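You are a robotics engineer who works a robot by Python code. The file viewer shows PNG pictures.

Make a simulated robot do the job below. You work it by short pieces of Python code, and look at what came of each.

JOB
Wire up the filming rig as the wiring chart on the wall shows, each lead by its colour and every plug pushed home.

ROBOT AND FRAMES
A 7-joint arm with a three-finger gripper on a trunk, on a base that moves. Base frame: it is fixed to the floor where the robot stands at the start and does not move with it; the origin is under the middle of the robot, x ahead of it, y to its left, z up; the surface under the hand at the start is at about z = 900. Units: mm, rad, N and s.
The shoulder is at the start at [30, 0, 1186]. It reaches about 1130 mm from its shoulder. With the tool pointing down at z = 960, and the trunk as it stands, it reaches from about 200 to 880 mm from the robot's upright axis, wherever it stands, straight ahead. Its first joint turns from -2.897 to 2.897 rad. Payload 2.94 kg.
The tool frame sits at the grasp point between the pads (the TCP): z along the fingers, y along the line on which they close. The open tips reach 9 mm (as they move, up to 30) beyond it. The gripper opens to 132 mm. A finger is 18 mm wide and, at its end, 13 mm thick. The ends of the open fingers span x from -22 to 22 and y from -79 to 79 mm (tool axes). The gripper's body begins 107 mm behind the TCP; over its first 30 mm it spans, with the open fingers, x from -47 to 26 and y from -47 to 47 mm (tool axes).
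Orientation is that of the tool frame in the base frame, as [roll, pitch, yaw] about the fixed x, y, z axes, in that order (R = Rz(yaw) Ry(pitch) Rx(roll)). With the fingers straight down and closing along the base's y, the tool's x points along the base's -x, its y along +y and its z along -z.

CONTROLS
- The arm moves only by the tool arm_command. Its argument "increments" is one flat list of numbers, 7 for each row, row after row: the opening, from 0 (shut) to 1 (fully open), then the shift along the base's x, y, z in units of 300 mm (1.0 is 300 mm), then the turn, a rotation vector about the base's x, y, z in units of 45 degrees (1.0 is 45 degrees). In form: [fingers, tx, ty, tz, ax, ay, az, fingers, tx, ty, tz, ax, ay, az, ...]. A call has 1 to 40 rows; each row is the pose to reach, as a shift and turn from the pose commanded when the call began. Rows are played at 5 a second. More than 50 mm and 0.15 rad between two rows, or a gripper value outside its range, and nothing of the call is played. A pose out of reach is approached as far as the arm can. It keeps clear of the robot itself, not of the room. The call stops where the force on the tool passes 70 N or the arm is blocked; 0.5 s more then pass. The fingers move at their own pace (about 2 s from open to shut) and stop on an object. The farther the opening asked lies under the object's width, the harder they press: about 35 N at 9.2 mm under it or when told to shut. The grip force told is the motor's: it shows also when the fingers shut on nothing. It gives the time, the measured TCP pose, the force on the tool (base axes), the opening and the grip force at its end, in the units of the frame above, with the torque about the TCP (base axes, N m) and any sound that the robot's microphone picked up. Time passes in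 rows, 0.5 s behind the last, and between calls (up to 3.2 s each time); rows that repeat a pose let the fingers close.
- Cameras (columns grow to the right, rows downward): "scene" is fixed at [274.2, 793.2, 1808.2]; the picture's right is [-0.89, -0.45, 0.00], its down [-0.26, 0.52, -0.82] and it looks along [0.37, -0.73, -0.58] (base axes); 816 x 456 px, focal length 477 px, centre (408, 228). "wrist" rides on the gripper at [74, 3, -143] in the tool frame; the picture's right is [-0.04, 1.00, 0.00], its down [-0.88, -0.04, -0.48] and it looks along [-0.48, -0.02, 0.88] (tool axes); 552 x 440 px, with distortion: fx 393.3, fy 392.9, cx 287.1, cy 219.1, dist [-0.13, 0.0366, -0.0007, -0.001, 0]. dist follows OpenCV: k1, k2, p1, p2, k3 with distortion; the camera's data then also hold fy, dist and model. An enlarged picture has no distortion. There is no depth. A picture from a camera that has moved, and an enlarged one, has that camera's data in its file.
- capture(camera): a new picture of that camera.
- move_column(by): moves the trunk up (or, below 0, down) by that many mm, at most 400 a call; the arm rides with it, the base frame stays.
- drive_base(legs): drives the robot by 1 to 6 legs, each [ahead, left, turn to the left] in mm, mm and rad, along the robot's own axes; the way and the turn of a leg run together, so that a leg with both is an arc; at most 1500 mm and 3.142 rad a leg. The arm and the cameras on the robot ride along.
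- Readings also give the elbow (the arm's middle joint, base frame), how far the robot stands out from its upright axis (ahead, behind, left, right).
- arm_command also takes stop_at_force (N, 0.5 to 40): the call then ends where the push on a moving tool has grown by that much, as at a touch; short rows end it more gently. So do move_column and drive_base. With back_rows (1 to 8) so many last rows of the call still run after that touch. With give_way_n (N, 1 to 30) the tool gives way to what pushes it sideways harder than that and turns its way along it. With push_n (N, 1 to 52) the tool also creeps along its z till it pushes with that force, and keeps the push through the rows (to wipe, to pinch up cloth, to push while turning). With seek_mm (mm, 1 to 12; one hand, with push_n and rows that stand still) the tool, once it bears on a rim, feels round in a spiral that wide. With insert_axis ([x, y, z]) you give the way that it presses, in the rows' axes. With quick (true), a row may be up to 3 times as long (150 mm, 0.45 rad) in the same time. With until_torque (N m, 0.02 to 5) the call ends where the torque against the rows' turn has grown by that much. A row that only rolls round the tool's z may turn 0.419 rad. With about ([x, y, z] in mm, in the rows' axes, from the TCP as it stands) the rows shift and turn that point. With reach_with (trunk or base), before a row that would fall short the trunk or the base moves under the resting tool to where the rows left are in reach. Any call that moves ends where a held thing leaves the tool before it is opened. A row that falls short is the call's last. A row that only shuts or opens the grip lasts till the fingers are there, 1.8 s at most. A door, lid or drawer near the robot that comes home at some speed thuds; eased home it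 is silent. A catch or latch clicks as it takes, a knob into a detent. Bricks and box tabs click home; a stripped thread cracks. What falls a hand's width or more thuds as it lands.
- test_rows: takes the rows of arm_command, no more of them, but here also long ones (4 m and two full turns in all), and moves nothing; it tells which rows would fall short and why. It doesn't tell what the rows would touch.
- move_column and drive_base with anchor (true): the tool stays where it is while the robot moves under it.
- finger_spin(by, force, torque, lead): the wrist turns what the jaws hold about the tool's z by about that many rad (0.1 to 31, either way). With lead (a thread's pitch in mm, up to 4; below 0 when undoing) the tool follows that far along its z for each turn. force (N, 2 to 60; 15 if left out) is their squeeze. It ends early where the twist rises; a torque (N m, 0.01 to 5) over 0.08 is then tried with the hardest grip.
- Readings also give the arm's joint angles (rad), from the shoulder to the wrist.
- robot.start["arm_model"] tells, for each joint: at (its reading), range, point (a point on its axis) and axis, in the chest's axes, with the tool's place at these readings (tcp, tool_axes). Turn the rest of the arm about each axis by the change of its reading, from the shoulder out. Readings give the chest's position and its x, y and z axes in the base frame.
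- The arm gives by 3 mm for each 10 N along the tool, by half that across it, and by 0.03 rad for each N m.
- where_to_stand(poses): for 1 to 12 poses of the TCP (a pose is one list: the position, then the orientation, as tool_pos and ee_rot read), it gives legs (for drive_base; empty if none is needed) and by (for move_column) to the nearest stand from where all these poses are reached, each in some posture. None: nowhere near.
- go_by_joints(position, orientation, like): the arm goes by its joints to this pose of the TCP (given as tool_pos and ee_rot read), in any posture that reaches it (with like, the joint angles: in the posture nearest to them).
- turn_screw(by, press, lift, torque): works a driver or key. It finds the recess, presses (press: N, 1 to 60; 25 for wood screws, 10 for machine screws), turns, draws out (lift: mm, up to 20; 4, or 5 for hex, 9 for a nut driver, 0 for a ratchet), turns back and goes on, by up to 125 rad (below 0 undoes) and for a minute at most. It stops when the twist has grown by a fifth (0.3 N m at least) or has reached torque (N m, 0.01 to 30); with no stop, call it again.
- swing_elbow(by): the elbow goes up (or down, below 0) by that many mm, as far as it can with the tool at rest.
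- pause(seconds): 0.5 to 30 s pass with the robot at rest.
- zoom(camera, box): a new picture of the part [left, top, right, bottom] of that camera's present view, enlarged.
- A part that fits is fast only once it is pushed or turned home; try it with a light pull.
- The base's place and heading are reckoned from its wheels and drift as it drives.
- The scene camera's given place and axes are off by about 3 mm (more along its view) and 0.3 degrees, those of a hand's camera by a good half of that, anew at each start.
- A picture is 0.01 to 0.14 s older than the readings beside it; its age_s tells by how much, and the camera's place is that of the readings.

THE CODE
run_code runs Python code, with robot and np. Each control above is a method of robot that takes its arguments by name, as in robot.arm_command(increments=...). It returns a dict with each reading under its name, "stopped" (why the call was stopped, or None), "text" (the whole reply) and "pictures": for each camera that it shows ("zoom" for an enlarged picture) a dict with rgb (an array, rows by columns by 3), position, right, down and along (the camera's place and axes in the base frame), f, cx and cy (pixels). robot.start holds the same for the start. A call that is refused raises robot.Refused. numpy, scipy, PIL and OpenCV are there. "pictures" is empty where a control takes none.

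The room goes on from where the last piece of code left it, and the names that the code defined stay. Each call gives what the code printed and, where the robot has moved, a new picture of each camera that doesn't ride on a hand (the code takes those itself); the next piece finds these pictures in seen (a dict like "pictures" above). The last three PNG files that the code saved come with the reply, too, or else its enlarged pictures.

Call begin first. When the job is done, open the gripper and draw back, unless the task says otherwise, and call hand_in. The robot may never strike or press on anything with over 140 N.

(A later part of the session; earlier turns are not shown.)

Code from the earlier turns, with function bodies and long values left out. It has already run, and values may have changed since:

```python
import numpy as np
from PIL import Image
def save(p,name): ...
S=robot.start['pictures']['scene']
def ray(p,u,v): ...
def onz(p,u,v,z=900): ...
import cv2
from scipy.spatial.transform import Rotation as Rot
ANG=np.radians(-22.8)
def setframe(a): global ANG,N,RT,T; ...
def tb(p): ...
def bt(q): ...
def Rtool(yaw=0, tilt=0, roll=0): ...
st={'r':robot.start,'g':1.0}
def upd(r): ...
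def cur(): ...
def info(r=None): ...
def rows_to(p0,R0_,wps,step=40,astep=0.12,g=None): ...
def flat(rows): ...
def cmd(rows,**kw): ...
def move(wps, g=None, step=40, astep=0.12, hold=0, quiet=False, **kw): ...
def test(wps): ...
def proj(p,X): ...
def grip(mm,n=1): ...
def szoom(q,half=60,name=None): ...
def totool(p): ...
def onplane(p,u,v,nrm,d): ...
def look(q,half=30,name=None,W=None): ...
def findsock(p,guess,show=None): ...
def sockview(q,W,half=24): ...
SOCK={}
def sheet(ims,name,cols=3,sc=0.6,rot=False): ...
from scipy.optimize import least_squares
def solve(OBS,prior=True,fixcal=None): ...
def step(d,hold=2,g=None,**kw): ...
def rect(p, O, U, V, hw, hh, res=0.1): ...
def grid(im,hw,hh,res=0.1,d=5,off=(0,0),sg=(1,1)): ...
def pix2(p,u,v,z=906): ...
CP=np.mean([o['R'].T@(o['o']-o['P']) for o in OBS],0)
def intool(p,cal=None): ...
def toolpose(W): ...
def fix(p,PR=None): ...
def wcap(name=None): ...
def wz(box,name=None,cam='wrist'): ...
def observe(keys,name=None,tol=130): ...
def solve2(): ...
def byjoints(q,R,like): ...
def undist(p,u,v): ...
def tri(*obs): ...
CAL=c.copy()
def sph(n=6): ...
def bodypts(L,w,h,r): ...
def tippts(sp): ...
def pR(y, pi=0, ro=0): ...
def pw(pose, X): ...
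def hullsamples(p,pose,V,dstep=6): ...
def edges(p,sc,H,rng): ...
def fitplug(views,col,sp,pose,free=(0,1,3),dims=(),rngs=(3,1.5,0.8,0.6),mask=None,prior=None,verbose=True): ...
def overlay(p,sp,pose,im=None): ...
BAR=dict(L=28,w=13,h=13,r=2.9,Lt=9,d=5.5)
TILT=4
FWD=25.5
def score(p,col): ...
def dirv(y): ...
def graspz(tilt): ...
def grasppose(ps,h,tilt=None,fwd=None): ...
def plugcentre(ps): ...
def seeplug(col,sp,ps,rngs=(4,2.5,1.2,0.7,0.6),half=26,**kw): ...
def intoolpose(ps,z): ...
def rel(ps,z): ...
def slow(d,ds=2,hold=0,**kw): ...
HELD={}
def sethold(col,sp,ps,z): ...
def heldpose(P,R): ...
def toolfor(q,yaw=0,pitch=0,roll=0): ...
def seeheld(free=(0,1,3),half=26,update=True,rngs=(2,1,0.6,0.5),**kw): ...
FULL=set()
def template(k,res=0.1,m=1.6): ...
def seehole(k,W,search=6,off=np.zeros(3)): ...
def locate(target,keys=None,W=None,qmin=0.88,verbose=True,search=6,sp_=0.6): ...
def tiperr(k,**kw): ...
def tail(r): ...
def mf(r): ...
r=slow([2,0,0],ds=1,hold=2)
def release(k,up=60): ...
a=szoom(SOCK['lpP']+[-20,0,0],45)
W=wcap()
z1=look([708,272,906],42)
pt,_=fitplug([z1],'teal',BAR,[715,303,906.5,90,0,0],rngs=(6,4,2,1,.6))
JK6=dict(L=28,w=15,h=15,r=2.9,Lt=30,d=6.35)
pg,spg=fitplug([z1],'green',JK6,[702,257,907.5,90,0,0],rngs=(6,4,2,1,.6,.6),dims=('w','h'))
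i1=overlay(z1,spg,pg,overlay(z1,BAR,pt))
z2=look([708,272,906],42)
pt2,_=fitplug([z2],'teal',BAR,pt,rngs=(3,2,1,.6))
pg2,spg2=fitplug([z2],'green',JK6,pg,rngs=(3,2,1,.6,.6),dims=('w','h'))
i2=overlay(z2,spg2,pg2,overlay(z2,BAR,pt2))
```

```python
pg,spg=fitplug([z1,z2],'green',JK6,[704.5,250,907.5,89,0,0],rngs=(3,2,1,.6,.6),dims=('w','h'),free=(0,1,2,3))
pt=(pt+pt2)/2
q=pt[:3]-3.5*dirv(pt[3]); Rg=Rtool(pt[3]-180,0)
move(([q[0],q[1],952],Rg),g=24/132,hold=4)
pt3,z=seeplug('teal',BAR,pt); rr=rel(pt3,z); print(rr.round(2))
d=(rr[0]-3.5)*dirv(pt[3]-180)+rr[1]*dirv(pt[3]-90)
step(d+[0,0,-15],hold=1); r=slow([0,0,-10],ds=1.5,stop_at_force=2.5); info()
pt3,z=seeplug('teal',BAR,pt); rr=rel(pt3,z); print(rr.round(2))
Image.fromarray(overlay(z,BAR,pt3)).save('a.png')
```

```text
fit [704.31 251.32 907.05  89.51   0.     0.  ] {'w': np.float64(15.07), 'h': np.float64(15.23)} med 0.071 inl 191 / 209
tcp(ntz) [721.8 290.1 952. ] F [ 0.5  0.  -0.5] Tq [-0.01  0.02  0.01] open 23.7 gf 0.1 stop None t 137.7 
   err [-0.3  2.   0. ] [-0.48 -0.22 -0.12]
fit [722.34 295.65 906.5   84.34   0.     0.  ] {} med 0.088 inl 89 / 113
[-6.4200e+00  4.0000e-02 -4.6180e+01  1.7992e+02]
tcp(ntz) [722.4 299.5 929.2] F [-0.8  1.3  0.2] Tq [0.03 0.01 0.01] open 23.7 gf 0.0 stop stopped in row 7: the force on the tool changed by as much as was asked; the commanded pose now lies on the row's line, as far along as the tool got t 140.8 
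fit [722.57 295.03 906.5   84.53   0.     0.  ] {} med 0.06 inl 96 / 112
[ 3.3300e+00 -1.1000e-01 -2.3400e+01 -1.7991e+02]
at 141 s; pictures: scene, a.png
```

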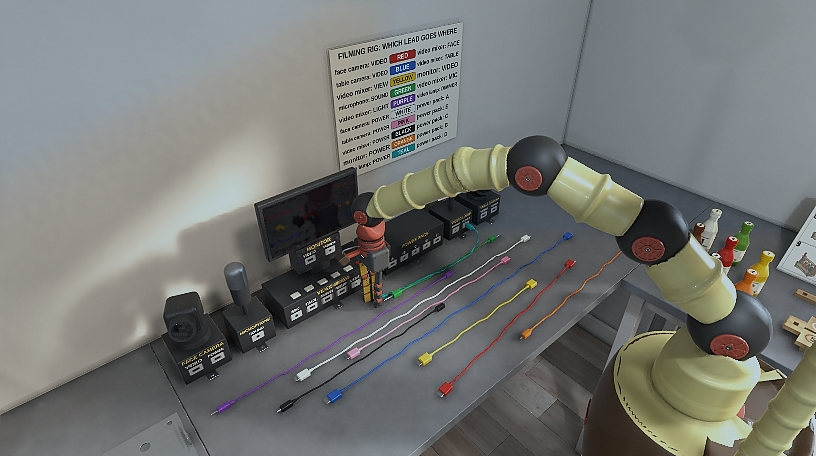

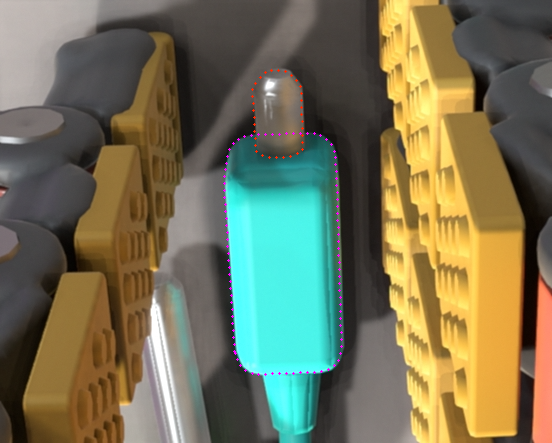

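```python
step([0,0,3],hold=0); step(6.8*dirv(pt[3]-180),hold=1); r=slow([0,0,-6],ds=1.5,stop_at_force=2.5); info()
grip(0,2)
pt3,z=seeplug('teal',BAR,pt); print(rel(pt3,z).round(2)); i1=overlay(z,BAR,pt3)
assert 11<st['r']['opening']<14
step([0,0,45],hold=0)
move(([746,300,975],Rtool(-92,0)),step=15,hold=1)
r=step([0,12,0],hold=3); info()
a=szoom([720,100,910],130)
sheet([i1,a],'a.png',2,0.9)
```

```text
tcp(ntz) [721.7 293.6 929.2] F [-0.6  0.3  0.1] Tq [-0.02  0.03  0.01] open 23.7 gf 0.0 stop stopped in row 4: the force on the tool changed by as much as was asked; the commanded pose now lies on the row's line, as far along as the tool got t 143.5 
tcp(ntz) [721.9 293.9 929.3] F [-0.  -0.2  0.9] Tq [ 0.02 -0.01 -0.01] open 12.7 gf 35.1 stop None t 144.9 
fit [721.25 295.4  906.5   83.37   0.     0.  ] {} med 0.115 inl 77 / 113
[-2.5300e+00  1.0000e-02 -2.3160e+01  1.7899e+02]
tcp(ntz) [747.8 300.7 974. ] F [-0.1 -0.4 -0.4] Tq [-0.01  0.03  0.03] open 12.7 gf 35.4 stop None t 147.0 
   err [-1.8 -0.7  1. ] [-0.18 -0.09  0.12]
tcp(ntz) [746.4 311.6 973. ] F [-0.3 -0.3 -0.2] Tq [ 0.01 -0.01  0.  ] open 12.7 gf 34.4 stop None t 147.9
at 148 s; pictures: scene, a.png
```

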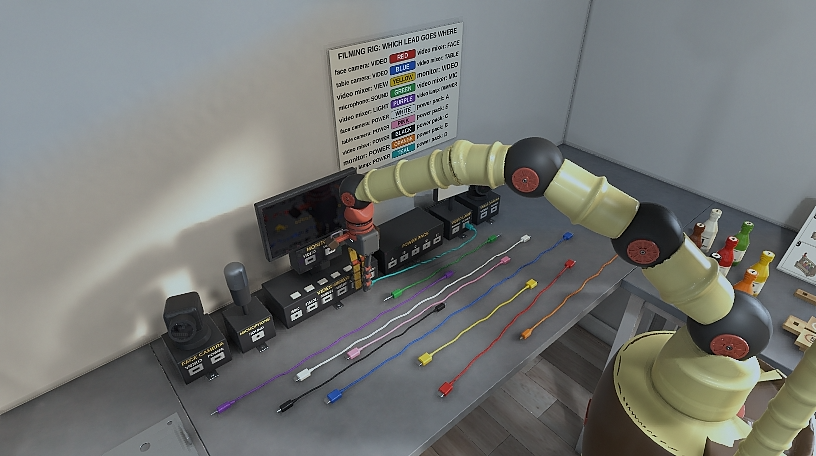

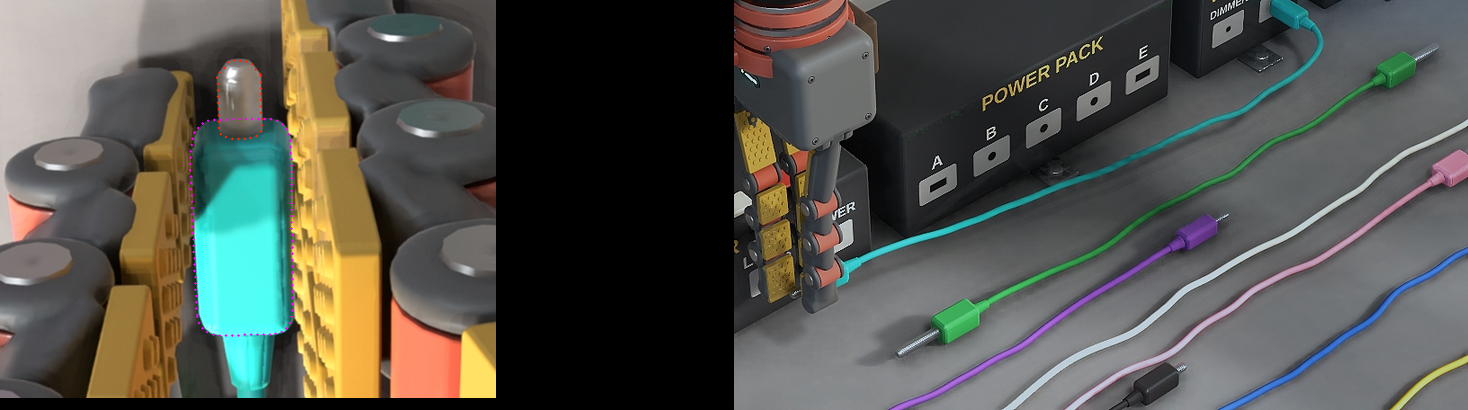

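```python
step([-3,-3,-37],hold=0); r=slow([0,0,-10],ds=1.5,stop_at_force=2.5); info()
grip(24,2); step([0,0,60],hold=0)
move([([660,300,1080],Rtool(-40,0))],g=1.0)
w=[([480,420,1150],Rtool(30,0)),([250,520,1200],Rtool(80,0)),([60,520,1250],Rtool(90,0))]
print(test(w)); move(w,hold=2); print(st['r']['joint angles'])
W=wcap('w.png')
for u,v in [(10,10),(540,10),(10,390),(540,390),(276,200)]: print(pix2(W,u,v,0).round())
```

```text
tcp(ntz) [742.9 308.6 928.4] F [-0.1  0.3  0.1] Tq [-0.01  0.02 -0.01] open 12.7 gf 35.2 stop stopped in row 7: the force on the tool changed by as much as was asked; the commanded pose now lies on the row's line, as far along as the tool got t 150.7 
tcp(ntz) [743.1 309.1 928.6] F [-0.2 -0.4 -0.1] Tq [-0.03  0.01 -0.01] open 23.9 gf 0.0 stop None t 151.6 
tcp(ntz) [ 658.   299.2 1080.7] F [-0.3 -0.1  0.9] Tq [ 0.01  0.01 -0.01] open 132.2 gf 0.0 stop None t 154.6 
   err [ 2.   0.8 -0.7] [ 0.17  0.15 -0.42]
every row is in reach
tcp(ntz) [  60.5  520.6 1248.4] F [-0.4 -0.4 -0.6] Tq [0.03 0.   0.01] open 132.2 gf 0.0 stop None t 160.2 
   err [-0.5 -0.6  1.6] [ 0.46 -0.15  0.2 ]
[-1.112, 0.045, 0.182, 1.649, 0.003, 1.271, -0.063]
[979. 355.   0.]
[-797.  436.    0.]
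[1743. 2242.    0.]
[-1329.  2378.     0.]
[ 126. 1103.    0.]
at 160 s; pictures: scene, w.png
```

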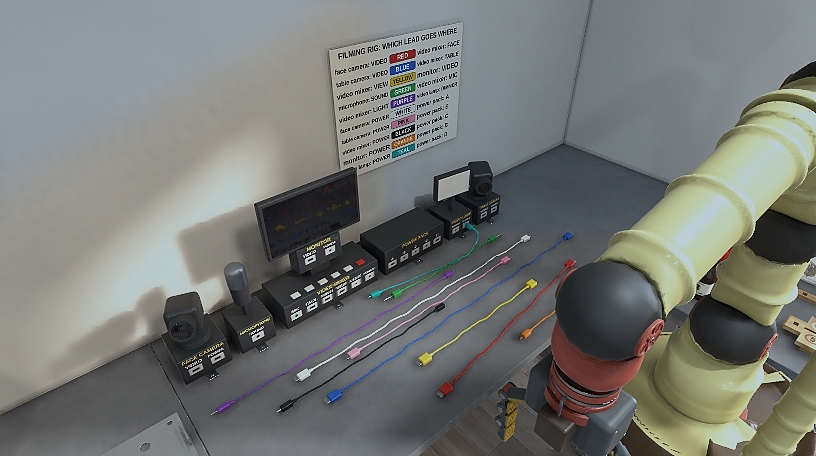

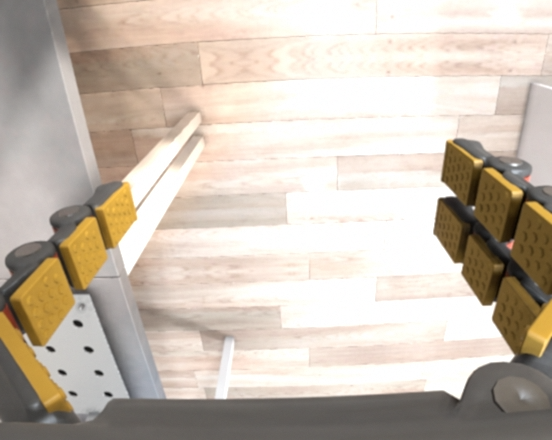

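```python
w=[([250,500,1200],Rtool(70,0)),([480,380,1150],Rtool(20,0)),([620,200,1080],Rtool(0,10))]
move(w)
def basepos():
    x,y,h=st['r']['robot x, y, heading']; return tb([x,y,0])[:2],h
def drive(dt,dn=0):
    h=st['r']['robot x, y, heading'][2]; d=bt([dn,dt,0]); a=d[0]*np.cos(h)+d[1]*np.sin(h); l=-d[0]*np.sin(h)+d[1]*np.cos(h)
    r=upd(robot.drive_base(legs=[[float(a),float(l),0.0]])); info(); print(basepos(),tail(r)); st['stand']+=1
REF={k:v.copy() for k,v in SOCK.items()}   # the rig in its own frame
def register(keys,poses,search=9):
    # rigid fit (dn,dt,dyaw) of the rig from several views; new sockets get their own place
    obs=[]
    for w in poses:
        if w is not None:
            t_=test(w)
            if 'every row' not in t_: print(t_); continue
            move(w,hold=3,quiet=True)
        W=wcap(); oo=[seehole(k,W,search) for k in keys if k not in FULL]; oo=[o for o in oo if o and o['q']>0.88]
        print([(o['k'],(o['X']-SOCK[o['k']])[1:].round(1).tolist()) for o in oo])
        if oo: obs.append((W['P'],W['R'],oo))
    c0=np.mean([SOCK[o['k']] for _,_,oo in obs for o in oo],0)
    def tf(x,q): return c0+Rot.from_euler('z',x[2]).apply(q-c0)+[x[0],x[1],x[3]]
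    def res(x):
        out=[x[:2]/8,[x[2]/0.02,x[3]/0.4]]
        for j,(P,R,oo) in enumerate(obs):
            v=x[4+6*j:10+6*j]; R2=Rot.from_rotvec(v[3:]).as_matrix()@R; o0=P+v[:3]+R2@(CP+CAL[:3])
            out+=[np.cross(bt(tf(x,SOCK[o['k']]))-o0,R2@o['dt'])/0.2 for o in oo]+[v[:3]/0.55,v[3:]/0.0017]
        return np.concatenate(out)
    s=least_squares(res,np.zeros(4+6*len(obs)),x_scale='jac'); x=s.x
    print('rig shift',x[[0,1,3]].round(2),'yaw',np.degrees(x[2]).round(2),'chi',round(2*s.cost,1))
    SB={k:bt(tf(x,v)) for k,v in SOCK.items()}; setframe(ANG+x[2])
    for k in SB: SOCK[k]=tb(SB[k])
    print('face n',SOCK['mxV'].round(2))
drive(230)
register(list(SOCK),[([690,380,1000],Rtool(0,20)),([700,330,985],Rtool(35,10)),([700,440,985],Rtool(-30,10)),([700,200,990],Rtool(0,10))])
wcap('w.png');
```

```text
tcp(ntz) [ 620.4  200.4 1080.8] F [-0.5 -0.1 -0.7] Tq [-0.05 -0.03  0.02] open 132.2 gf 0.0 stop None t 165.0 
   err [-0.4 -0.4 -0.8] [ 0.09 -0.03  0.01]
tcp(ntz) [ 618.6  431.2 1081.8] F [ 0.5 -0.2 -0.5] Tq [0.01 0.03 0.  ] open 132.2 gf 0.0 stop None t 166.8 
(array([ -0.69640565, 235.58014564]), -0.001) []
[('ppA', [5.9, 1.3]), ('mxL', [5.5, 1.0]), ('mxV', [5.1, 0.9]), ('mxT', [4.7, 0.9]), ('mxF', [4.2, 0.7])]
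[('mxL', [4.3, 2.0]), ('mxV', [3.8, 1.8]), ('mxT', [3.3, 1.8]), ('mxF', [2.8, 1.7]), ('mxM', [2.1, 1.7])]
[('ppB', [3.6, -0.1]), ('ppA', [3.8, -0.1]), ('mxP', [4.3, -0.0]), ('mxL', [4.2, 0.1]), ('mxV', [4.1, 0.2]), ('mxT', [3.7, 0.2]), ('mxF', [3.5, 0.3])]
[('ppC', [4.4, 0.2]), ('ppB', [4.5, 0.2]), ('ppA', [4.6, 0.3]), ('mxP', [4.7, 0.3])]
rig shift [ 0.9   4.42 -0.09] yaw -0.09 chi 20.7
face n [786.   362.6  931.91]
at 176 s; pictures: scene, w.png
```

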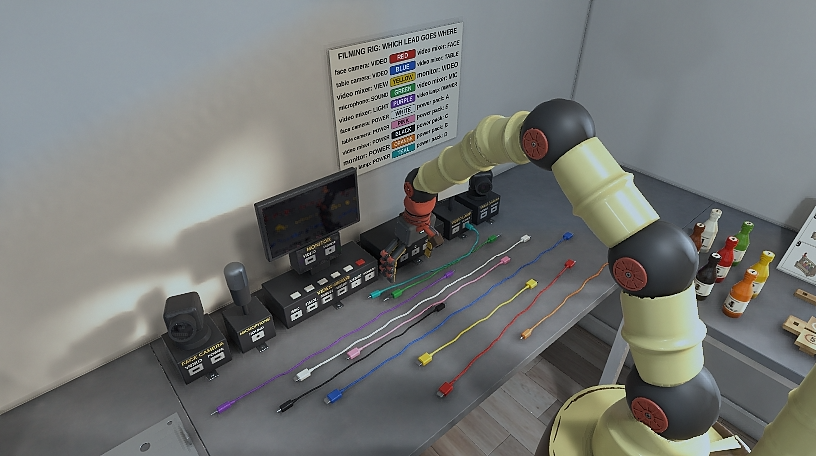

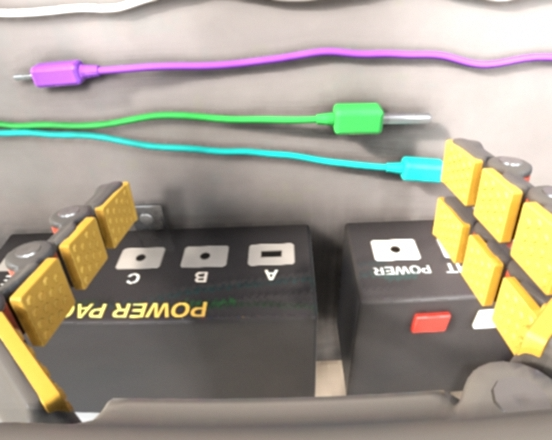

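```python
NF=SOCK['mxV'][0]
sc=wz([150,280,300,390],None,'scene')
for k,(u,v) in dict(fcV=(196,369),fcP=(217,355),mcS=(259,335)).items():
    SOCK[k]=tb(onplane(S,u,v,N,NF))+[0,5,0]; print(k,SOCK[k].round(1)); SOCK[k][2]=932
obs=[]
keys=[k for k in SOCK if k not in FULL]
for w in [([700,330,990],Rtool(0,15)),([700,420,1060],Rtool(0,25)),([690,520,990],Rtool(0,20)),([680,560,985],Rtool(35,10)),([660,640,985],Rtool(10,25)),([670,660,1000],Rtool(-10,15)),([690,560,1040],Rtool(-30,15))]:
    t_=test(w)
    if 'every row' not in t_: print(t_); continue
    move(w,hold=3,quiet=True)
    W=wcap(); oo=[seehole(k,W,10) for k in keys]; oo=[o for o in oo if o and o['q']>0.88]
    print([(o['k'],round(o['q'],2),(o['X']-SOCK[o['k']])[1:].round(1).tolist()) for o in oo])
    obs.append((W['P'],W['R'],oo,W))
sheet([obs[3][3],obs[4][3]],'a.png',2,1)
```

```text
fcV [786.  754.9 928. ]
fcP [786.  704.3 936.1]
mcS [786.  601.4 928.8]
[('mxP', 0.97, [1.0, -0.3]), ('mxL', 0.97, [0.8, -0.4]), ('mxV', 0.95, [0.7, -0.6]), ('mxT', 0.99, [0.6, -0.8])]
[('mxP', 0.98, [-0.8, 0.4]), ('mxL', 0.97, [-0.9, 0.2]), ('mxV', 0.99, [-1.0, 0.2]), ('mxT', 0.99, [-1.2, 0.1]), ('mxF', 0.99, [-1.3, 0.1]), ('mxM', 0.98, [-1.6, -0.1]), ('mnP', 0.98, [-1.0, 0.5]), ('mnV', 0.99, [-1.1, 0.6]), ('mcS', 0.98, [3.2, -0.5])]
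[('mxT', 0.99, [-0.9, -0.7]), ('mxF', 0.99, [-0.9, -0.8]), ('mxM', 0.99, [-1.0, -0.8]), ('mcS', 0.98, [4.1, -1.1])]
[('mxF', 0.99, [-0.5, -0.1]), ('fcV', 0.99, [1.3, -0.9]), ('fcP', 0.99, [1.7, -0.8]), ('mcS', 0.98, [4.4, -0.6])]
[('fcV', 0.99, [0.6, -0.5]), ('fcP', 0.99, [1.1, -0.4]), ('mcS', 0.99, [3.8, -0.1])]
[('mxM', 0.98, [-0.8, -0.5]), ('fcP', 0.99, [1.2, -0.7]), ('mcS', 0.98, [4.2, -0.6])]
[('mxP', 0.97, [0.6, 0.6]), ('mxL', 0.97, [0.5, 0.6]), ('mxV', 0.99, [0.3, 0.4]), ('mxT', 0.99, [0.1, 0.2]), ('mxF', 0.99, [0.0, 0.1]), ('mxM', 0.98, [-0.3, -0.1]), ('mcS', 0.98, [4.9, -0.5])]
at 189 s; pictures: scene, a.png
```

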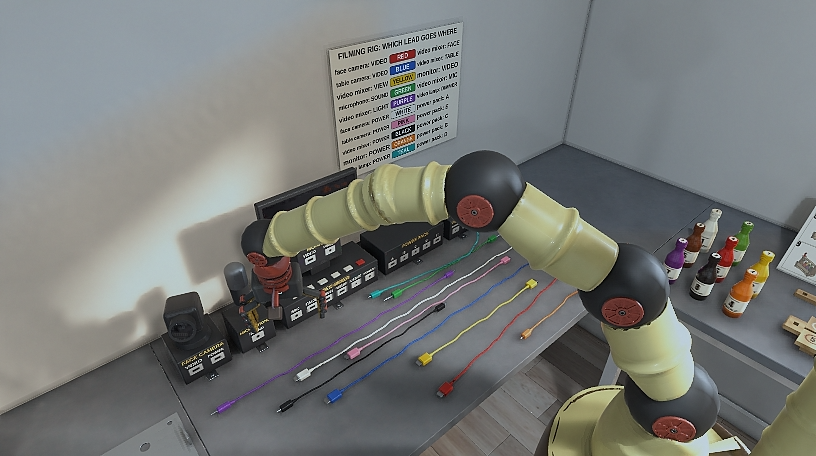

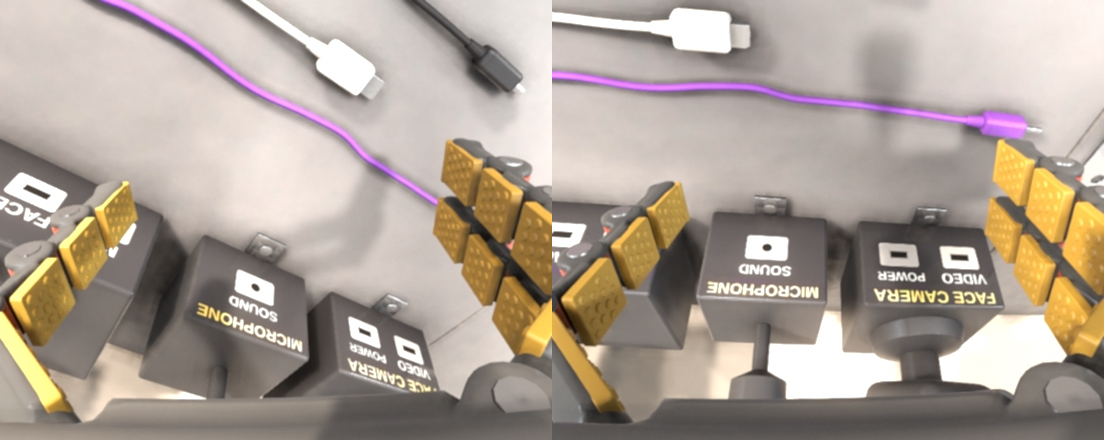

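```python
ks=sorted({o['k'] for ob in obs for o in ob[2]})
def mk(x):
    out={}
    for i,k in enumerate(ks):
        t_=x[6+i]
        out[k]=np.array([x[0]+x[1]*(t_-360)+(x[4] if k[:2]=='mn' else 0),t_,x[2]+x[3]*(t_-360)+(x[5] if k[:2]=='mn' else 0)])
    return out
def res(x):
    Sx=mk(x); out=[[(x[0]-NF)/0.4,x[1]/0.002,(x[2]-932)/0.4,x[3]/0.002,(Sx['mxP'][1]-SOCK['mxP'][1])/0.3]]; b=6+len(ks)
    for j,(P,R,oo,_) in enumerate(obs):
        v=x[b+6*j:b+6+6*j]; R2=Rot.from_rotvec(v[3:]).as_matrix()@R; o0=P+v[:3]+R2@(CP+CAL[:3])
        out+=[np.cross(bt(Sx[o['k']])-o0,R2@o['dt'])/0.08 for o in oo]+[v[:3]/0.55,v[3:]/0.0017]
    return np.concatenate(out)
s=least_squares(res,np.r_[NF,0,932,0,50.9,104,[SOCK[k][1] for k in ks],np.zeros(6*len(obs))],x_scale='jac'); print(2*s.cost,s.x[:6])
Sx=mk(s.x)
for k in ks: print(k,Sx[k].round(2),SOCK[k].round(2))
for k in ks:
    if k[:2]!='mn': SOCK[k]=Sx[k]
dmn=Sx['mnP'][1]-SOCK['mnP'][1]
SOCK['mnP']=np.array([SOCK['mnP'][0],Sx['mxV'][1]+23-30,1036.]); SOCK['mnV']=np.array([SOCK['mnP'][0],Sx['mxV'][1]+23+30,1036.])
def graspz(tilt): t=np.radians(tilt); return 900+22*abs(np.sin(t))+29.25*np.cos(t)
JK6=dict(L=28,w=15,h=15,r=2.9,Lt=30,d=6.35)
def hover(col,sp,guess,tilt=None,h=45,via=(),name='a.png',rngs=(7,5,3,1.5,0.8,0.6),half=32,**kw):
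    ps=np.array([guess[0],guess[1],900+sp['h']/2,guess[2],0,0],float)
    w=list(via)+[grasppose(ps,h,tilt)]; t_=test(w)
    if 'every row' not in t_: print(t_); return None
    move(w,g=(sp['w']+30)/132,hold=3,quiet=True)
    ps,z=seeplug(col,sp,ps,rngs=rngs,half=half,**kw); W=wcap()
    if name: sheet([W,overlay(z,sp,ps)],name,2,0.8)
    return ps
def pick(col,sp,ps,tilt=None,fwd=None,margin=10,tipz=0,name='a.png'):
    tilt=TILT if tilt is None else tilt; fwd=FWD if fwd is None else fwd
    move([grasppose(ps,21,tilt,fwd)],g=(sp['w']+margin)/132,hold=4,quiet=True)
    for it in range(3):
        ps,z=seeplug(col,sp,ps,rngs=(2.5,1.5,0.8,0.6),verbose=False); rr=rel(ps,z); print(' rel',rr.round(2))
        if abs(rr[0]-fwd)<0.7 and abs(rr[1])<1.0: break
        step((rr[0]-fwd)*dirv(ps[3])+rr[1]*dirv(ps[3]+90),hold=2)
    zc=tb(z['P'])[2]
    if tipz==0:
        step([0,0,graspz(tilt)+5-zc],hold=0); r=slow([0,0,-9],ds=1.5,stop_at_force=2.5); zr=900+sp['h']/2-graspz(tilt)
    else:
        r=slow([0,0,graspz(tilt)+tipz-zc],ds=3,hold=3,stop_at_force=2.5); zr=None
    info()
    ps,z=seeplug(col,sp,ps,rngs=(2,1,0.6),verbose=False); zt_=tb(z['P'])[2]
    if zr is None or abs(zt_-graspz(tilt))>2: zr=900+sp['h']/2-zt_; print(' not on the table by',round(zt_-graspz(tilt),1))
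    ps[2]=zt_+zr; ps,_=fitplug([z],col,sp,ps,rngs=(1,.6),verbose=False); rr=rel(ps,z); print(' rel',rr.round(2)); i1=overlay(z,sp,ps)
    if abs(rr[0]-fwd)>1.6 or abs(rr[1])>3:
        Image.fromarray(i1).save(name); print('NOT CLOSED'); return False
    Pt,Rt=intoolpose(ps,z); HELD.update(col=col,sp=sp,Pt=Pt,Rt=Rt)
    grip(0,2)
    ps,z=seeheld(rngs=(2.5,1.2,0.6,0.5)); print(' rel',rel(ps,z).round(2))
    sheet([i1,overlay(z,sp,ps)],name,2,0.8); return True
pg=hover('green',JK6,(704,256,89.5),via=[([680,400,1040],Rtool(20,5))])
```

```text
13.160468232835786 [ 7.85902955e+02 -3.50584034e-04  9.31980036e+02 -1.60217768e-03
 -2.08540991e+02  2.30896434e+02]
fcP [785.78 705.62 931.43] [786.   704.28 932.  ]
fcV [785.76 755.67 931.35] [786.   754.86 932.  ]
mcS [785.82 605.62 931.59] [786.   601.38 932.  ]
mnP [ 577.34  423.38 1162.77] [ 836.89  355.75 1036.25]
mnV [ 577.34  423.38 1162.77] [ 837.21  416.05 1035.91]
mxF [785.87 454.51 931.83] [786.   454.98 931.91]
mxL [785.92 316.36 932.05] [786.   316.43 931.91]
mxM [785.85 500.56 931.75] [786.   501.3  931.91]
mxP [785.93 270.33 932.12] [786.   270.28 931.91]
mxT [785.89 408.45 931.9 ] [786.   408.81 931.91]
mxV [785.9  362.42 931.98] [786.   362.6  931.91]
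fit [703.69 255.86 907.5   89.28   0.     0.  ] {} med 0.126 inl 128 / 129
at 194 s; pictures: scene, a.png
```

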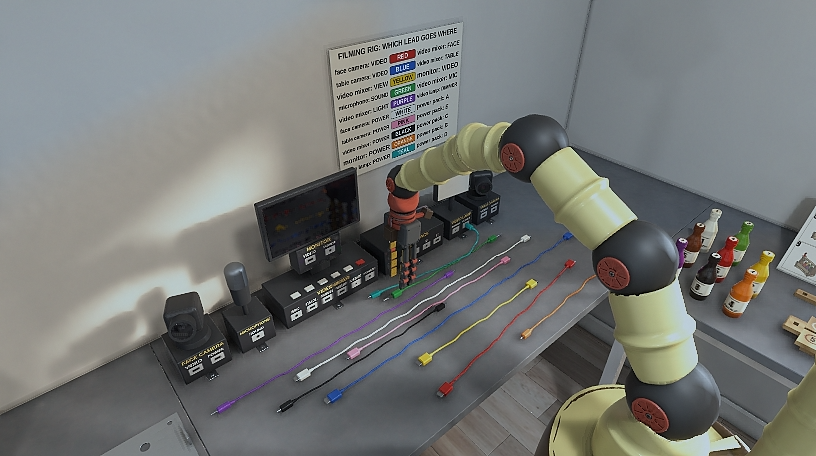

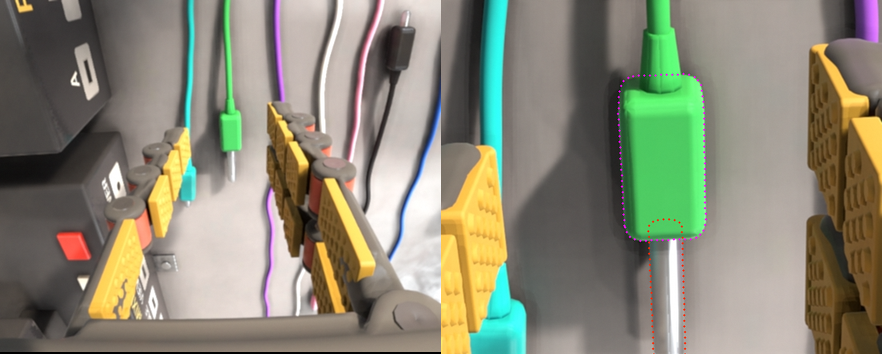

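```python
def approach(k,via=(),stand=22,name='b.png',step_=25):
    sp=HELD['sp']; w=list(via)+[toolfor(SOCK[k]+[-sp['Lt']-stand,0,0])]; t_=test(w)
    if 'every row' not in t_: print(t_); return None
    r=move(w,step=step_,astep=0.1,hold=3)
    ps,z=seeheld(); e,ps2,obs=tiperr(k)
    if name: sheet([wcap(),overlay(z,sp,ps)],name,2,0.8)
    return e
ok=pick('green',JK6,pg,margin=8)
if ok:
    step([0,0,35],hold=0)
    move([([698,450,965],Rtool(90,4)),([695,600,965],Rtool(80,4))],step=20)
    approach('mcS',via=[([678,606,962],Rtool(30,4))])
```

```text
rel [ 25.14  -0.56 -43.55   0.12]
tcp(ntz) [701.8 231.6 930.4] F [0.2 0.1 1.4] Tq [0.01 0.02 0.03] open 23.1 gf 0.0 stop stopped in row 6: the force on the tool changed by as much as was asked; the commanded pose now lies on the row's line, as far along as the tool got t 197.1 
 rel [ 25.    -0.96 -23.21   0.62]
tcp(ntz) [701.5 231.5 930.4] F [-0.2  0.  -0.9] Tq [-0.02 -0.02 -0.01] open 15.2 gf 34.9 stop None t 198.3 
fit [7.0152e+02 2.5638e+02 9.0740e+02 8.8120e+01 2.0000e-02 1.0000e-01] {} med 0.074 inl 116 / 120
   shift in hand [-0.82 -0.5   0.   -1.67  0.    0.  ]
 rel [ 24.5   -0.1  -23.2   -1.04]
tcp(ntz) [694.6 597.8 966.6] F [-0.8 -0.2 -0.1] Tq [ 0.   -0.01  0.04] open 15.2 gf 34.8 stop None t 204.1 
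   err [ 0.4  2.2 -1.6] [-0.24  0.37 -0.3 ]
tcp(ntz) [707.5 604.8 955.1] F [-0.4  0.1 -0.5] Tq [ 0.    0.   -0.03] open 15.2 gf 35.1 stop None t 208.1 
   err [ 1.8  0.5 -0.3] [ 0.18 -0.35  0.39]
fit [ 7.3187e+02  6.0544e+02  9.3190e+02  8.5000e-01 -4.3000e-01 -2.4000e-01] {} med 0.087 inl 109 / 123
   shift in hand [-0.15  0.25  0.    1.23  0.    0.  ]
   holes [('mxF', 0.99), ('mxM', 0.99), ('fcP', 0.99), ('mcS', 0.99)]
   corr [ 0.64  0.38 -0.81] [0.03 0.03 0.05] chi 4.9
tip-socket [-23.32   0.71  -0.75] yaw,pitch,roll [ 0.9  -0.46 -0.21] seen
at 208 s; pictures: scene, a.png, b.png
```

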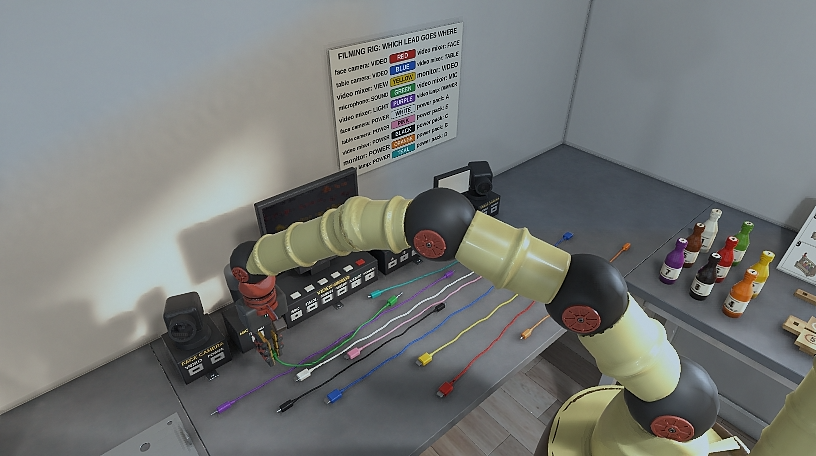

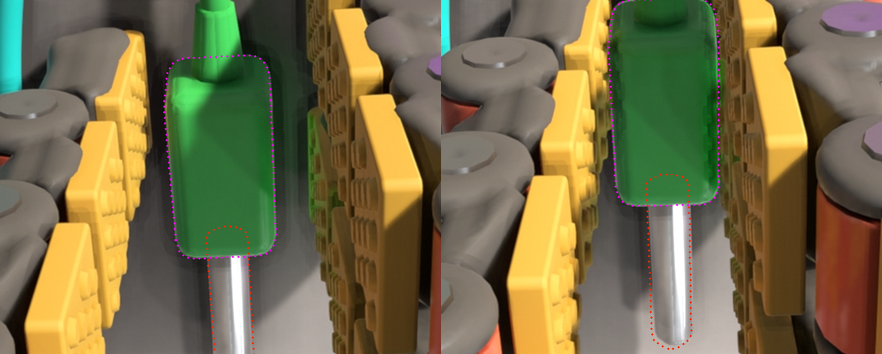

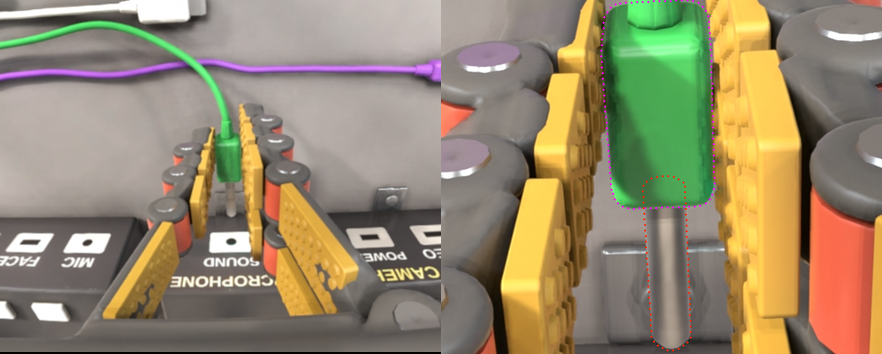

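```python
def adjust(e,ps,dn,pitch0=0.0,hold=3):
    # shift so the tip goes to dn before the socket on its axis; also square the plug up
    rv=np.radians([-ps[5] if 'tw' in HELD['sp'] else 0,ps[4]-pitch0,-ps[3]]); 
    if np.linalg.norm(rv)<np.radians(0.5): rv*=0
    P,R=cur(); lever=R@(HELD['Pt']+HELD['Rt']@[HELD['sp']['Lt'],0,0]); rvb=bt(rv)
    d=bt([dn-e[0],-e[1],-e[2]])-(Rot.from_rotvec(rvb).apply(lever)-lever)
    k=max(1,int(np.ceil(np.linalg.norm(d)/8)))
    rows=[[st['g'],*(d*i/k/300),*(rvb*i/k/(np.pi/4))] for i in range(1,k+1)]
    return cmd(rows+[rows[-1]]*hold)
def heard(r): return [l for l in r['text'].split('\n') if l.startswith('heard')]
def lineup(k,pitch0=0.0,zoff=0.0,**kw):
    e,ps,_=tiperr(k,verbose=False,**kw); e[2]-=zoff
    adjust(e,ps,-9,pitch0); e,ps,_=tiperr(k,verbose=False,**kw); e[2]-=zoff
    adjust(e,ps,-4.5,pitch0)
    for i in range(3):
        e,ps,_=tiperr(k,verbose=False,**kw); e[2]-=zoff
        if abs(e[1])<0.6 and abs(e[2])<0.7: break
        adjust(e,ps,-4,pitch0)
    return e
def push(k,e,fmax=20,name='a.png',**kw):
    Lt=HELD['sp']['Lt']; snap=False
    r=slow([-e[0]+min(Lt,6),0,0],ds=1,stop_at_force=6,hold=1); print(' in:',tb(r['wrist_force']).round(1),bool(r['stopped']),heard(r)); snap|=bool(heard(r))
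    e,ps,_=tiperr(k,verbose=False,**kw)
    if e[0]<2.2:
        ps,z=seeheld(update=False); Image.fromarray(overlay(z,HELD['sp'],ps)).save(name); print('NOT ENTERED'); return False
    for i in range(4):
        r=slow([Lt-e[0]+3.5,0,0],ds=1 if Lt-e[0]>12 else 0.7,stop_at_force=fmax,hold=3); F=mf(r); print(' push:',F.round(1),bool(r['stopped']),heard(r)); snap|=bool(heard(r))
        e,ps,_=tiperr(k,verbose=False,**kw)
        if (snap and e[0]>Lt-1.0 and F[0]<-5) or r['stopped'] or F[0]<-fmax: break
    ps,z=seeheld(update=False); Image.fromarray(overlay(z,HELD['sp'],ps)).save(name)
    print('snap',snap); return snap
e=lineup('mcS'); ok=push('mcS',e)
```

```text
tip-socket [-23.32   0.71  -0.75] yaw,pitch,roll [ 0.9  -0.46 -0.21] seen
tip-socket [-8.64  0.37 -0.  ] yaw,pitch,roll [ 0.15  0.29 -0.16] seen
tip-socket [-4.15 -0.15  0.11] yaw,pitch,roll [ 0.14  0.38 -0.13] seen
 in: [ 1.1 -1.7 -1.5] False []
tip-socket [5.58 0.08 0.15] yaw,pitch,roll [ 0.1   0.35 -0.17] TARGET NOT SEEN
 push: [-10.9  -2.2   2.9] False ['heard: snap']
tip-socket [30.19  0.27  0.24] yaw,pitch,roll [ 0.01 -0.08 -0.4 ] TARGET NOT SEEN
fit [ 7.8596e+02  6.0623e+02  9.3277e+02 -2.7000e-01 -7.0000e-02 -3.9000e-01] {} med 0.079 inl 120 / 124
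   shift in hand [-0.06 -0.11  0.   -0.3   0.    0.  ]
snap True
at 219 s; pictures: scene, a.png
```

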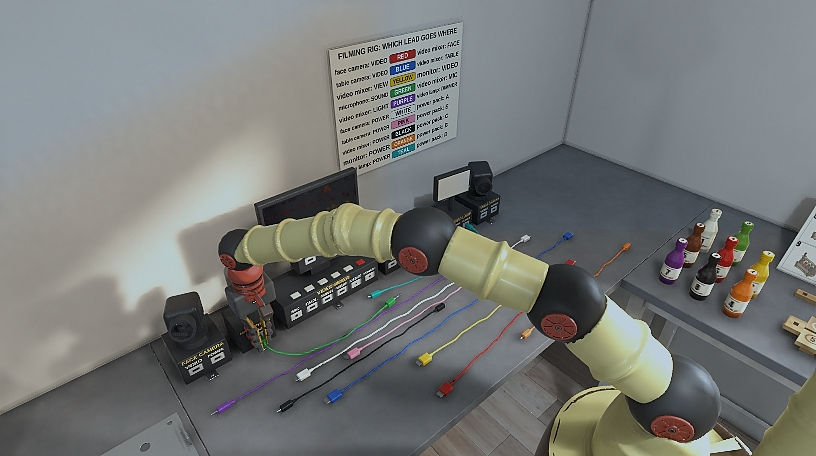

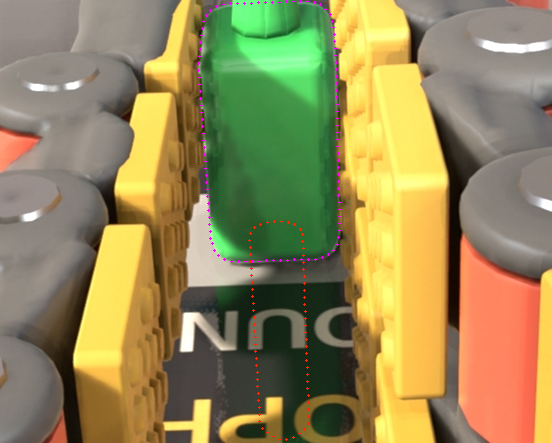

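```python
def finish(k,up=70,pull=True):
    r=upd(robot.pause(seconds=0.5)); F=mf(r)
    if pull:
        r=slow([F[0]/3-1.3,0,0],ds=1.5,hold=3); F=mf(r); e,_,_=tiperr(k,verbose=False); print(' pull',F.round(1),heard(r))
        if F[0]<2: r=slow([(F[0]-4)/3,0,0],ds=1.5,hold=3); F=mf(r); e,_,_=tiperr(k,verbose=False); print(' pull',F.round(1),heard(r))
        if e[0]<HELD['sp']['Lt']-1.2: print('CAME LOOSE'); return False
    slow([F[0]/3,0,0],ds=1.5,hold=1)
    r=cmd([[(HELD['sp']['w']+10)/132,0,0,0,0,0,0]]*2)
    r=step([-4,0,8],hold=0,stop_at_force=6); 
    if r['stopped']: info(); return False
    r=step([-12,0,up],hold=0); FULL.add(k); info(); return True
def plan(name='p.png',t0=-480,t1=850,n0=330,n1=800,res=1.0,z=903):
    W_=int((t1-t0)/res); H_=int((n1-n0)/res); out=np.zeros((H_,W_,3),np.uint8)
    nt=max(1,int(round((t1-t0)/340)))
    for j in range(nt):
        a,b=W_*j//nt,W_*(j+1)//nt; tt=t1-(np.arange(a,b)+.5)*res; nn=n1-(np.arange(H_)+.5)*res
        X=nn[:,None,None]*N+tt[None,:,None]*T+np.array([0,0,z])
        uv=proj(S,X); lo=np.maximum(uv.reshape(-1,2).min(0),0); hi=np.minimum(uv.reshape(-1,2).max(0),[816,456])
        p=wz([*lo,*hi],None,'scene'); uv=proj(p,X).astype(np.float32)
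        out[:,a:b]=cv2.remap(np.asarray(p['rgb']).astype(np.uint8),uv[...,0],uv[...,1],cv2.INTER_LINEAR)
    out=(255*(out/255.)**0.8).astype(np.uint8); ov=out.copy()
    for t_ in range(int(np.ceil(t0/100))*100,t1,100):
        c_=int((t1-t_)/res); cv2.line(ov,(c_,0),(c_,H_),(255,255,255),1); cv2.putText(out,str(t_),(c_+2,H_-4),0,0.45,(0,0,0),1); cv2.putText(ov,str(t_),(c_+2,H_-4),0,0.45,(0,0,0),1)
    for n_ in range(int(np.ceil(n0/100))*100,n1,100):
        c_=int((n1-n_)/res); cv2.line(ov,(0,c_),(W_,c_),(255,255,255),1); cv2.putText(out,str(n_),(2,c_-2),0,0.45,(0,0,0),1); cv2.putText(ov,str(n_),(2,c_-2),0,0.45,(0,0,0),1)
    Image.fromarray(cv2.addWeighted(ov,0.2,out,0.8,0)).save(name)
finish('mcS')
JK3=dict(L=28,w=12,h=12,r=2.9,Lt=14,d=3.5)
pp=hover('purple',JK3,(668,62,-90),via=[([660,400,1060],Rtool(-20,4))],dims=('w',))
plan()
```

```text
tip-socket [30.2   0.17  0.18] yaw,pitch,roll [ 0.12  0.39 -0.11] TARGET NOT SEEN
 pull [ 2.8 -0.  -0.8] []
tcp(ntz) [ 744.5  604.9 1034.9] F [0.1 0.5 0.1] Tq [0.02 0.03 0.  ] open 24.9 gf 0.1 stop None t 225.2 
fit [667.2   62.94 906.   -90.26   0.     0.  ] {'w': np.float64(11.92)} med 0.018 inl 114 / 114
at 230 s; pictures: scene, a.png, p.png
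```

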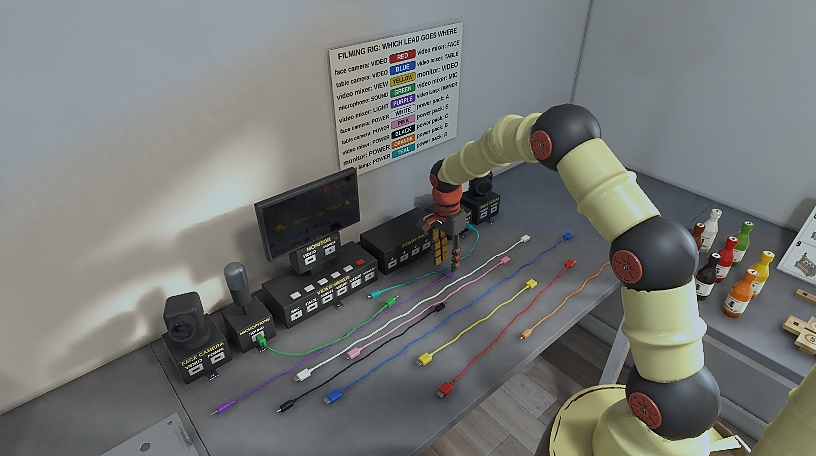

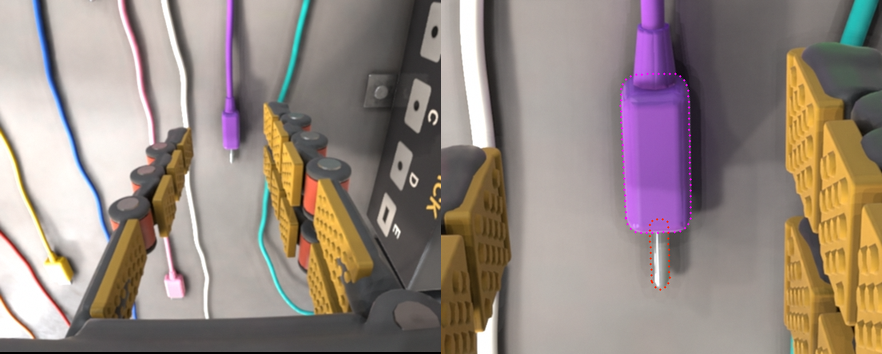

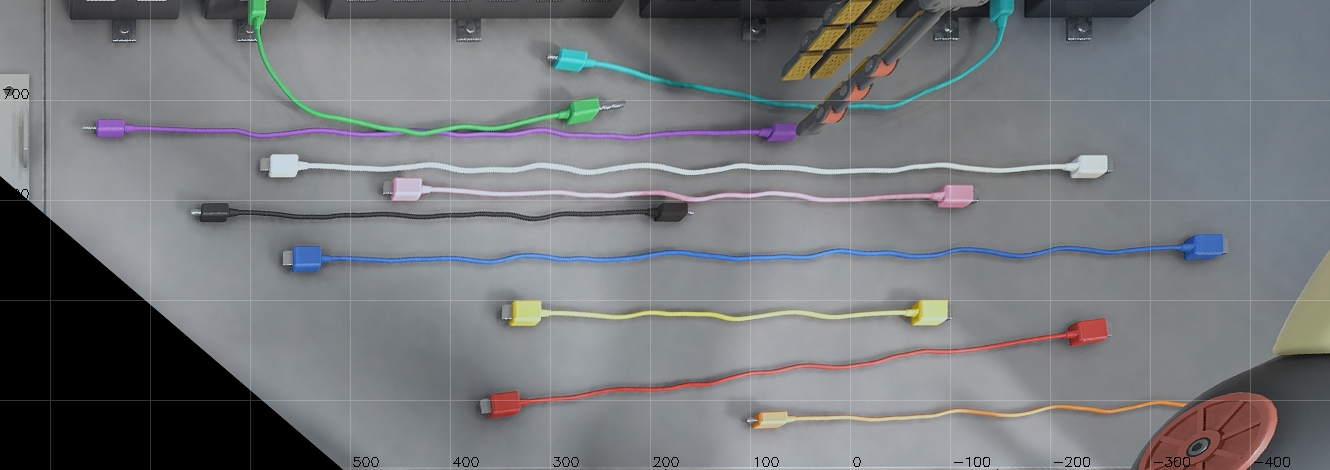

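```python
FWD=26.0
ok=pick('purple',JK3,pp,margin=9)
if ok:
    step([0,0,40],hold=0)
    move([([668,-20,972],Rtool(-90,4)),([672,-100,972],Rtool(-80,4))],step=20)
    approach('lpD',via=[([690,-80,968],Rtool(-25,4))])
```

```text
rel [ 25.72  -1.   -46.91   0.13]
tcp(ntz) [670.8  86.8 930.7] F [ 0.4 -0.4  0.8] Tq [ 0.    0.   -0.04] open 20.8 gf 0.0 stop stopped in row 5: the force on the tool changed by as much as was asked; the commanded pose now lies on the row's line, as far along as the tool got t 233.8 
 rel [ 24.77  -2.32 -24.71  -0.03]
tcp(ntz) [668.1  86.9 932.2] F [-0.3 -0.8  0.4] Tq [ 0.04 -0.02  0.  ] open 12.2 gf 35.3 stop None t 235.9 
fit [ 6.6798e+02  6.1190e+01  9.0754e+02 -9.0990e+01 -3.0000e-02 -0.0000e+00] {} med 0.091 inl 97 / 113
   shift in hand [ 2.02 -0.19  0.   -0.53  0.    0.  ]
 rel [ 24.93  -0.31 -24.73  -0.56]
tcp(ntz) [ 673.7 -100.   970.2] F [ 0.1  0.2 -0.1] Tq [ 0.02  0.01 -0.02] open 12.2 gf 35.0 stop None t 240.5 
   err [-1.7  0.   1.8] [ 0.03 -0.09  0.29]
tcp(ntz) [725.6 -67.9 958.5] F [0.5 1.  0.8] Tq [-0.01  0.02  0.01] open 12.2 gf 35.2 stop None t 244.8 
   err [-0.6 -0.1 -1.9] [-0.32  0.27 -0.31]
fit [ 7.5143e+02 -6.7550e+01  9.3378e+02 -4.1000e-01  2.0000e-01  3.2000e-01] {} med 0.075 inl 101 / 113
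   shift in hand [ 0.04 -0.14  0.   -0.63  0.    0.  ]
   holes [('tcV', 0.99), ('lpD', 0.97), ('ppE', 0.99), ('ppD', 0.98)]
   corr [ 1.44 -0.01 -0.08] [ 0.04 -0.02 -0.07] chi 7.6
tip-socket [-19.13   0.33   1.85] yaw,pitch,roll [-0.47  0.22  0.36] seen
at 245 s; pictures: scene, a.png, b.png
```

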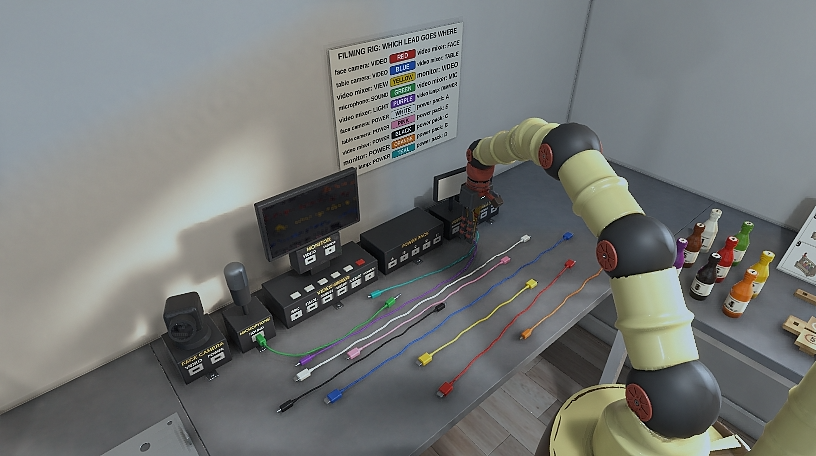

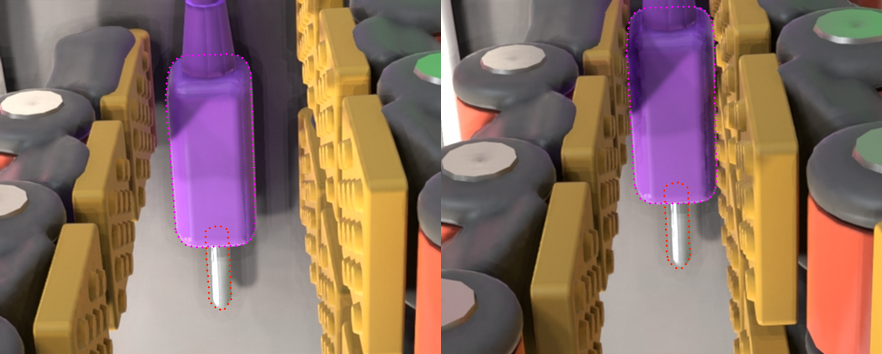

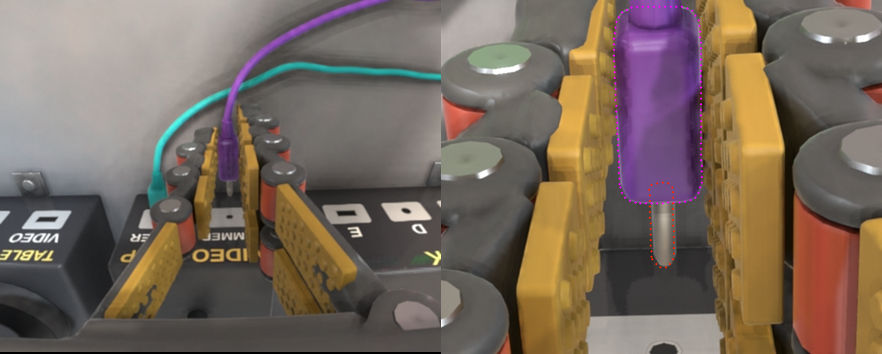

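```python
e=lineup('lpD'); ok=push('lpD',e)
if ok and finish('lpD'):
    pt=hover('teal',BAR,(740,296,80),via=[([700,100,1060],Rtool(40,4))],name='b.png'); plan()
```

```text
tip-socket [-19.13   0.34   1.85] yaw,pitch,roll [-0.47  0.22  0.36] seen
tip-socket [-8.87  0.26 -0.41] yaw,pitch,roll [ 0.05 -0.18  0.05] seen
tip-socket [-4.51  0.25  1.  ] yaw,pitch,roll [ 0.01 -0.13  0.02] seen
tip-socket [-3.63  0.26 -0.48] yaw,pitch,roll [ 0.03 -0.14 -0.  ] seen
 in: [-2.5 -0.4 -1.3] False []
tip-socket [ 4.05 -0.75 -0.05] yaw,pitch,roll [ 0.13 -0.46  0.14] TARGET NOT SEEN
 push: [-11.8   0.9   2.8] False ['heard: snap']
tip-socket [14.36 -0.47 -0.33] yaw,pitch,roll [ 0.02 -0.69  0.12] TARGET NOT SEEN
fit [ 7.8487e+02 -6.8540e+01  9.3177e+02  9.0000e-02 -7.1000e-01  8.0000e-02] {} med 0.044 inl 108 / 113
   shift in hand [-0.26  0.01  0.    0.03  0.    0.  ]
snap True
tip-socket [14.35 -0.5  -0.17] yaw,pitch,roll [0.16 0.   0.09] TARGET NOT SEEN
 pull [1.3 2.1 0.2] []
tip-socket [14.4  -0.45 -0.33] yaw,pitch,roll [0.07 0.14 0.05] TARGET NOT SEEN
 pull [ 5.5  1.5 -0.6] []
tcp(ntz) [ 741.3  -68.9 1036. ] F [ 0.2 -0.7 -0.4] Tq [-0.01 -0.04 -0.01] open 22.0 gf 0.0 stop None t 261.9 
fit [741.45 300.54 906.5   82.14   0.     0.  ] {} med 0.128 inl 119 / 119
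at 266 s; pictures: scene, a.png, b.png, p.png
```

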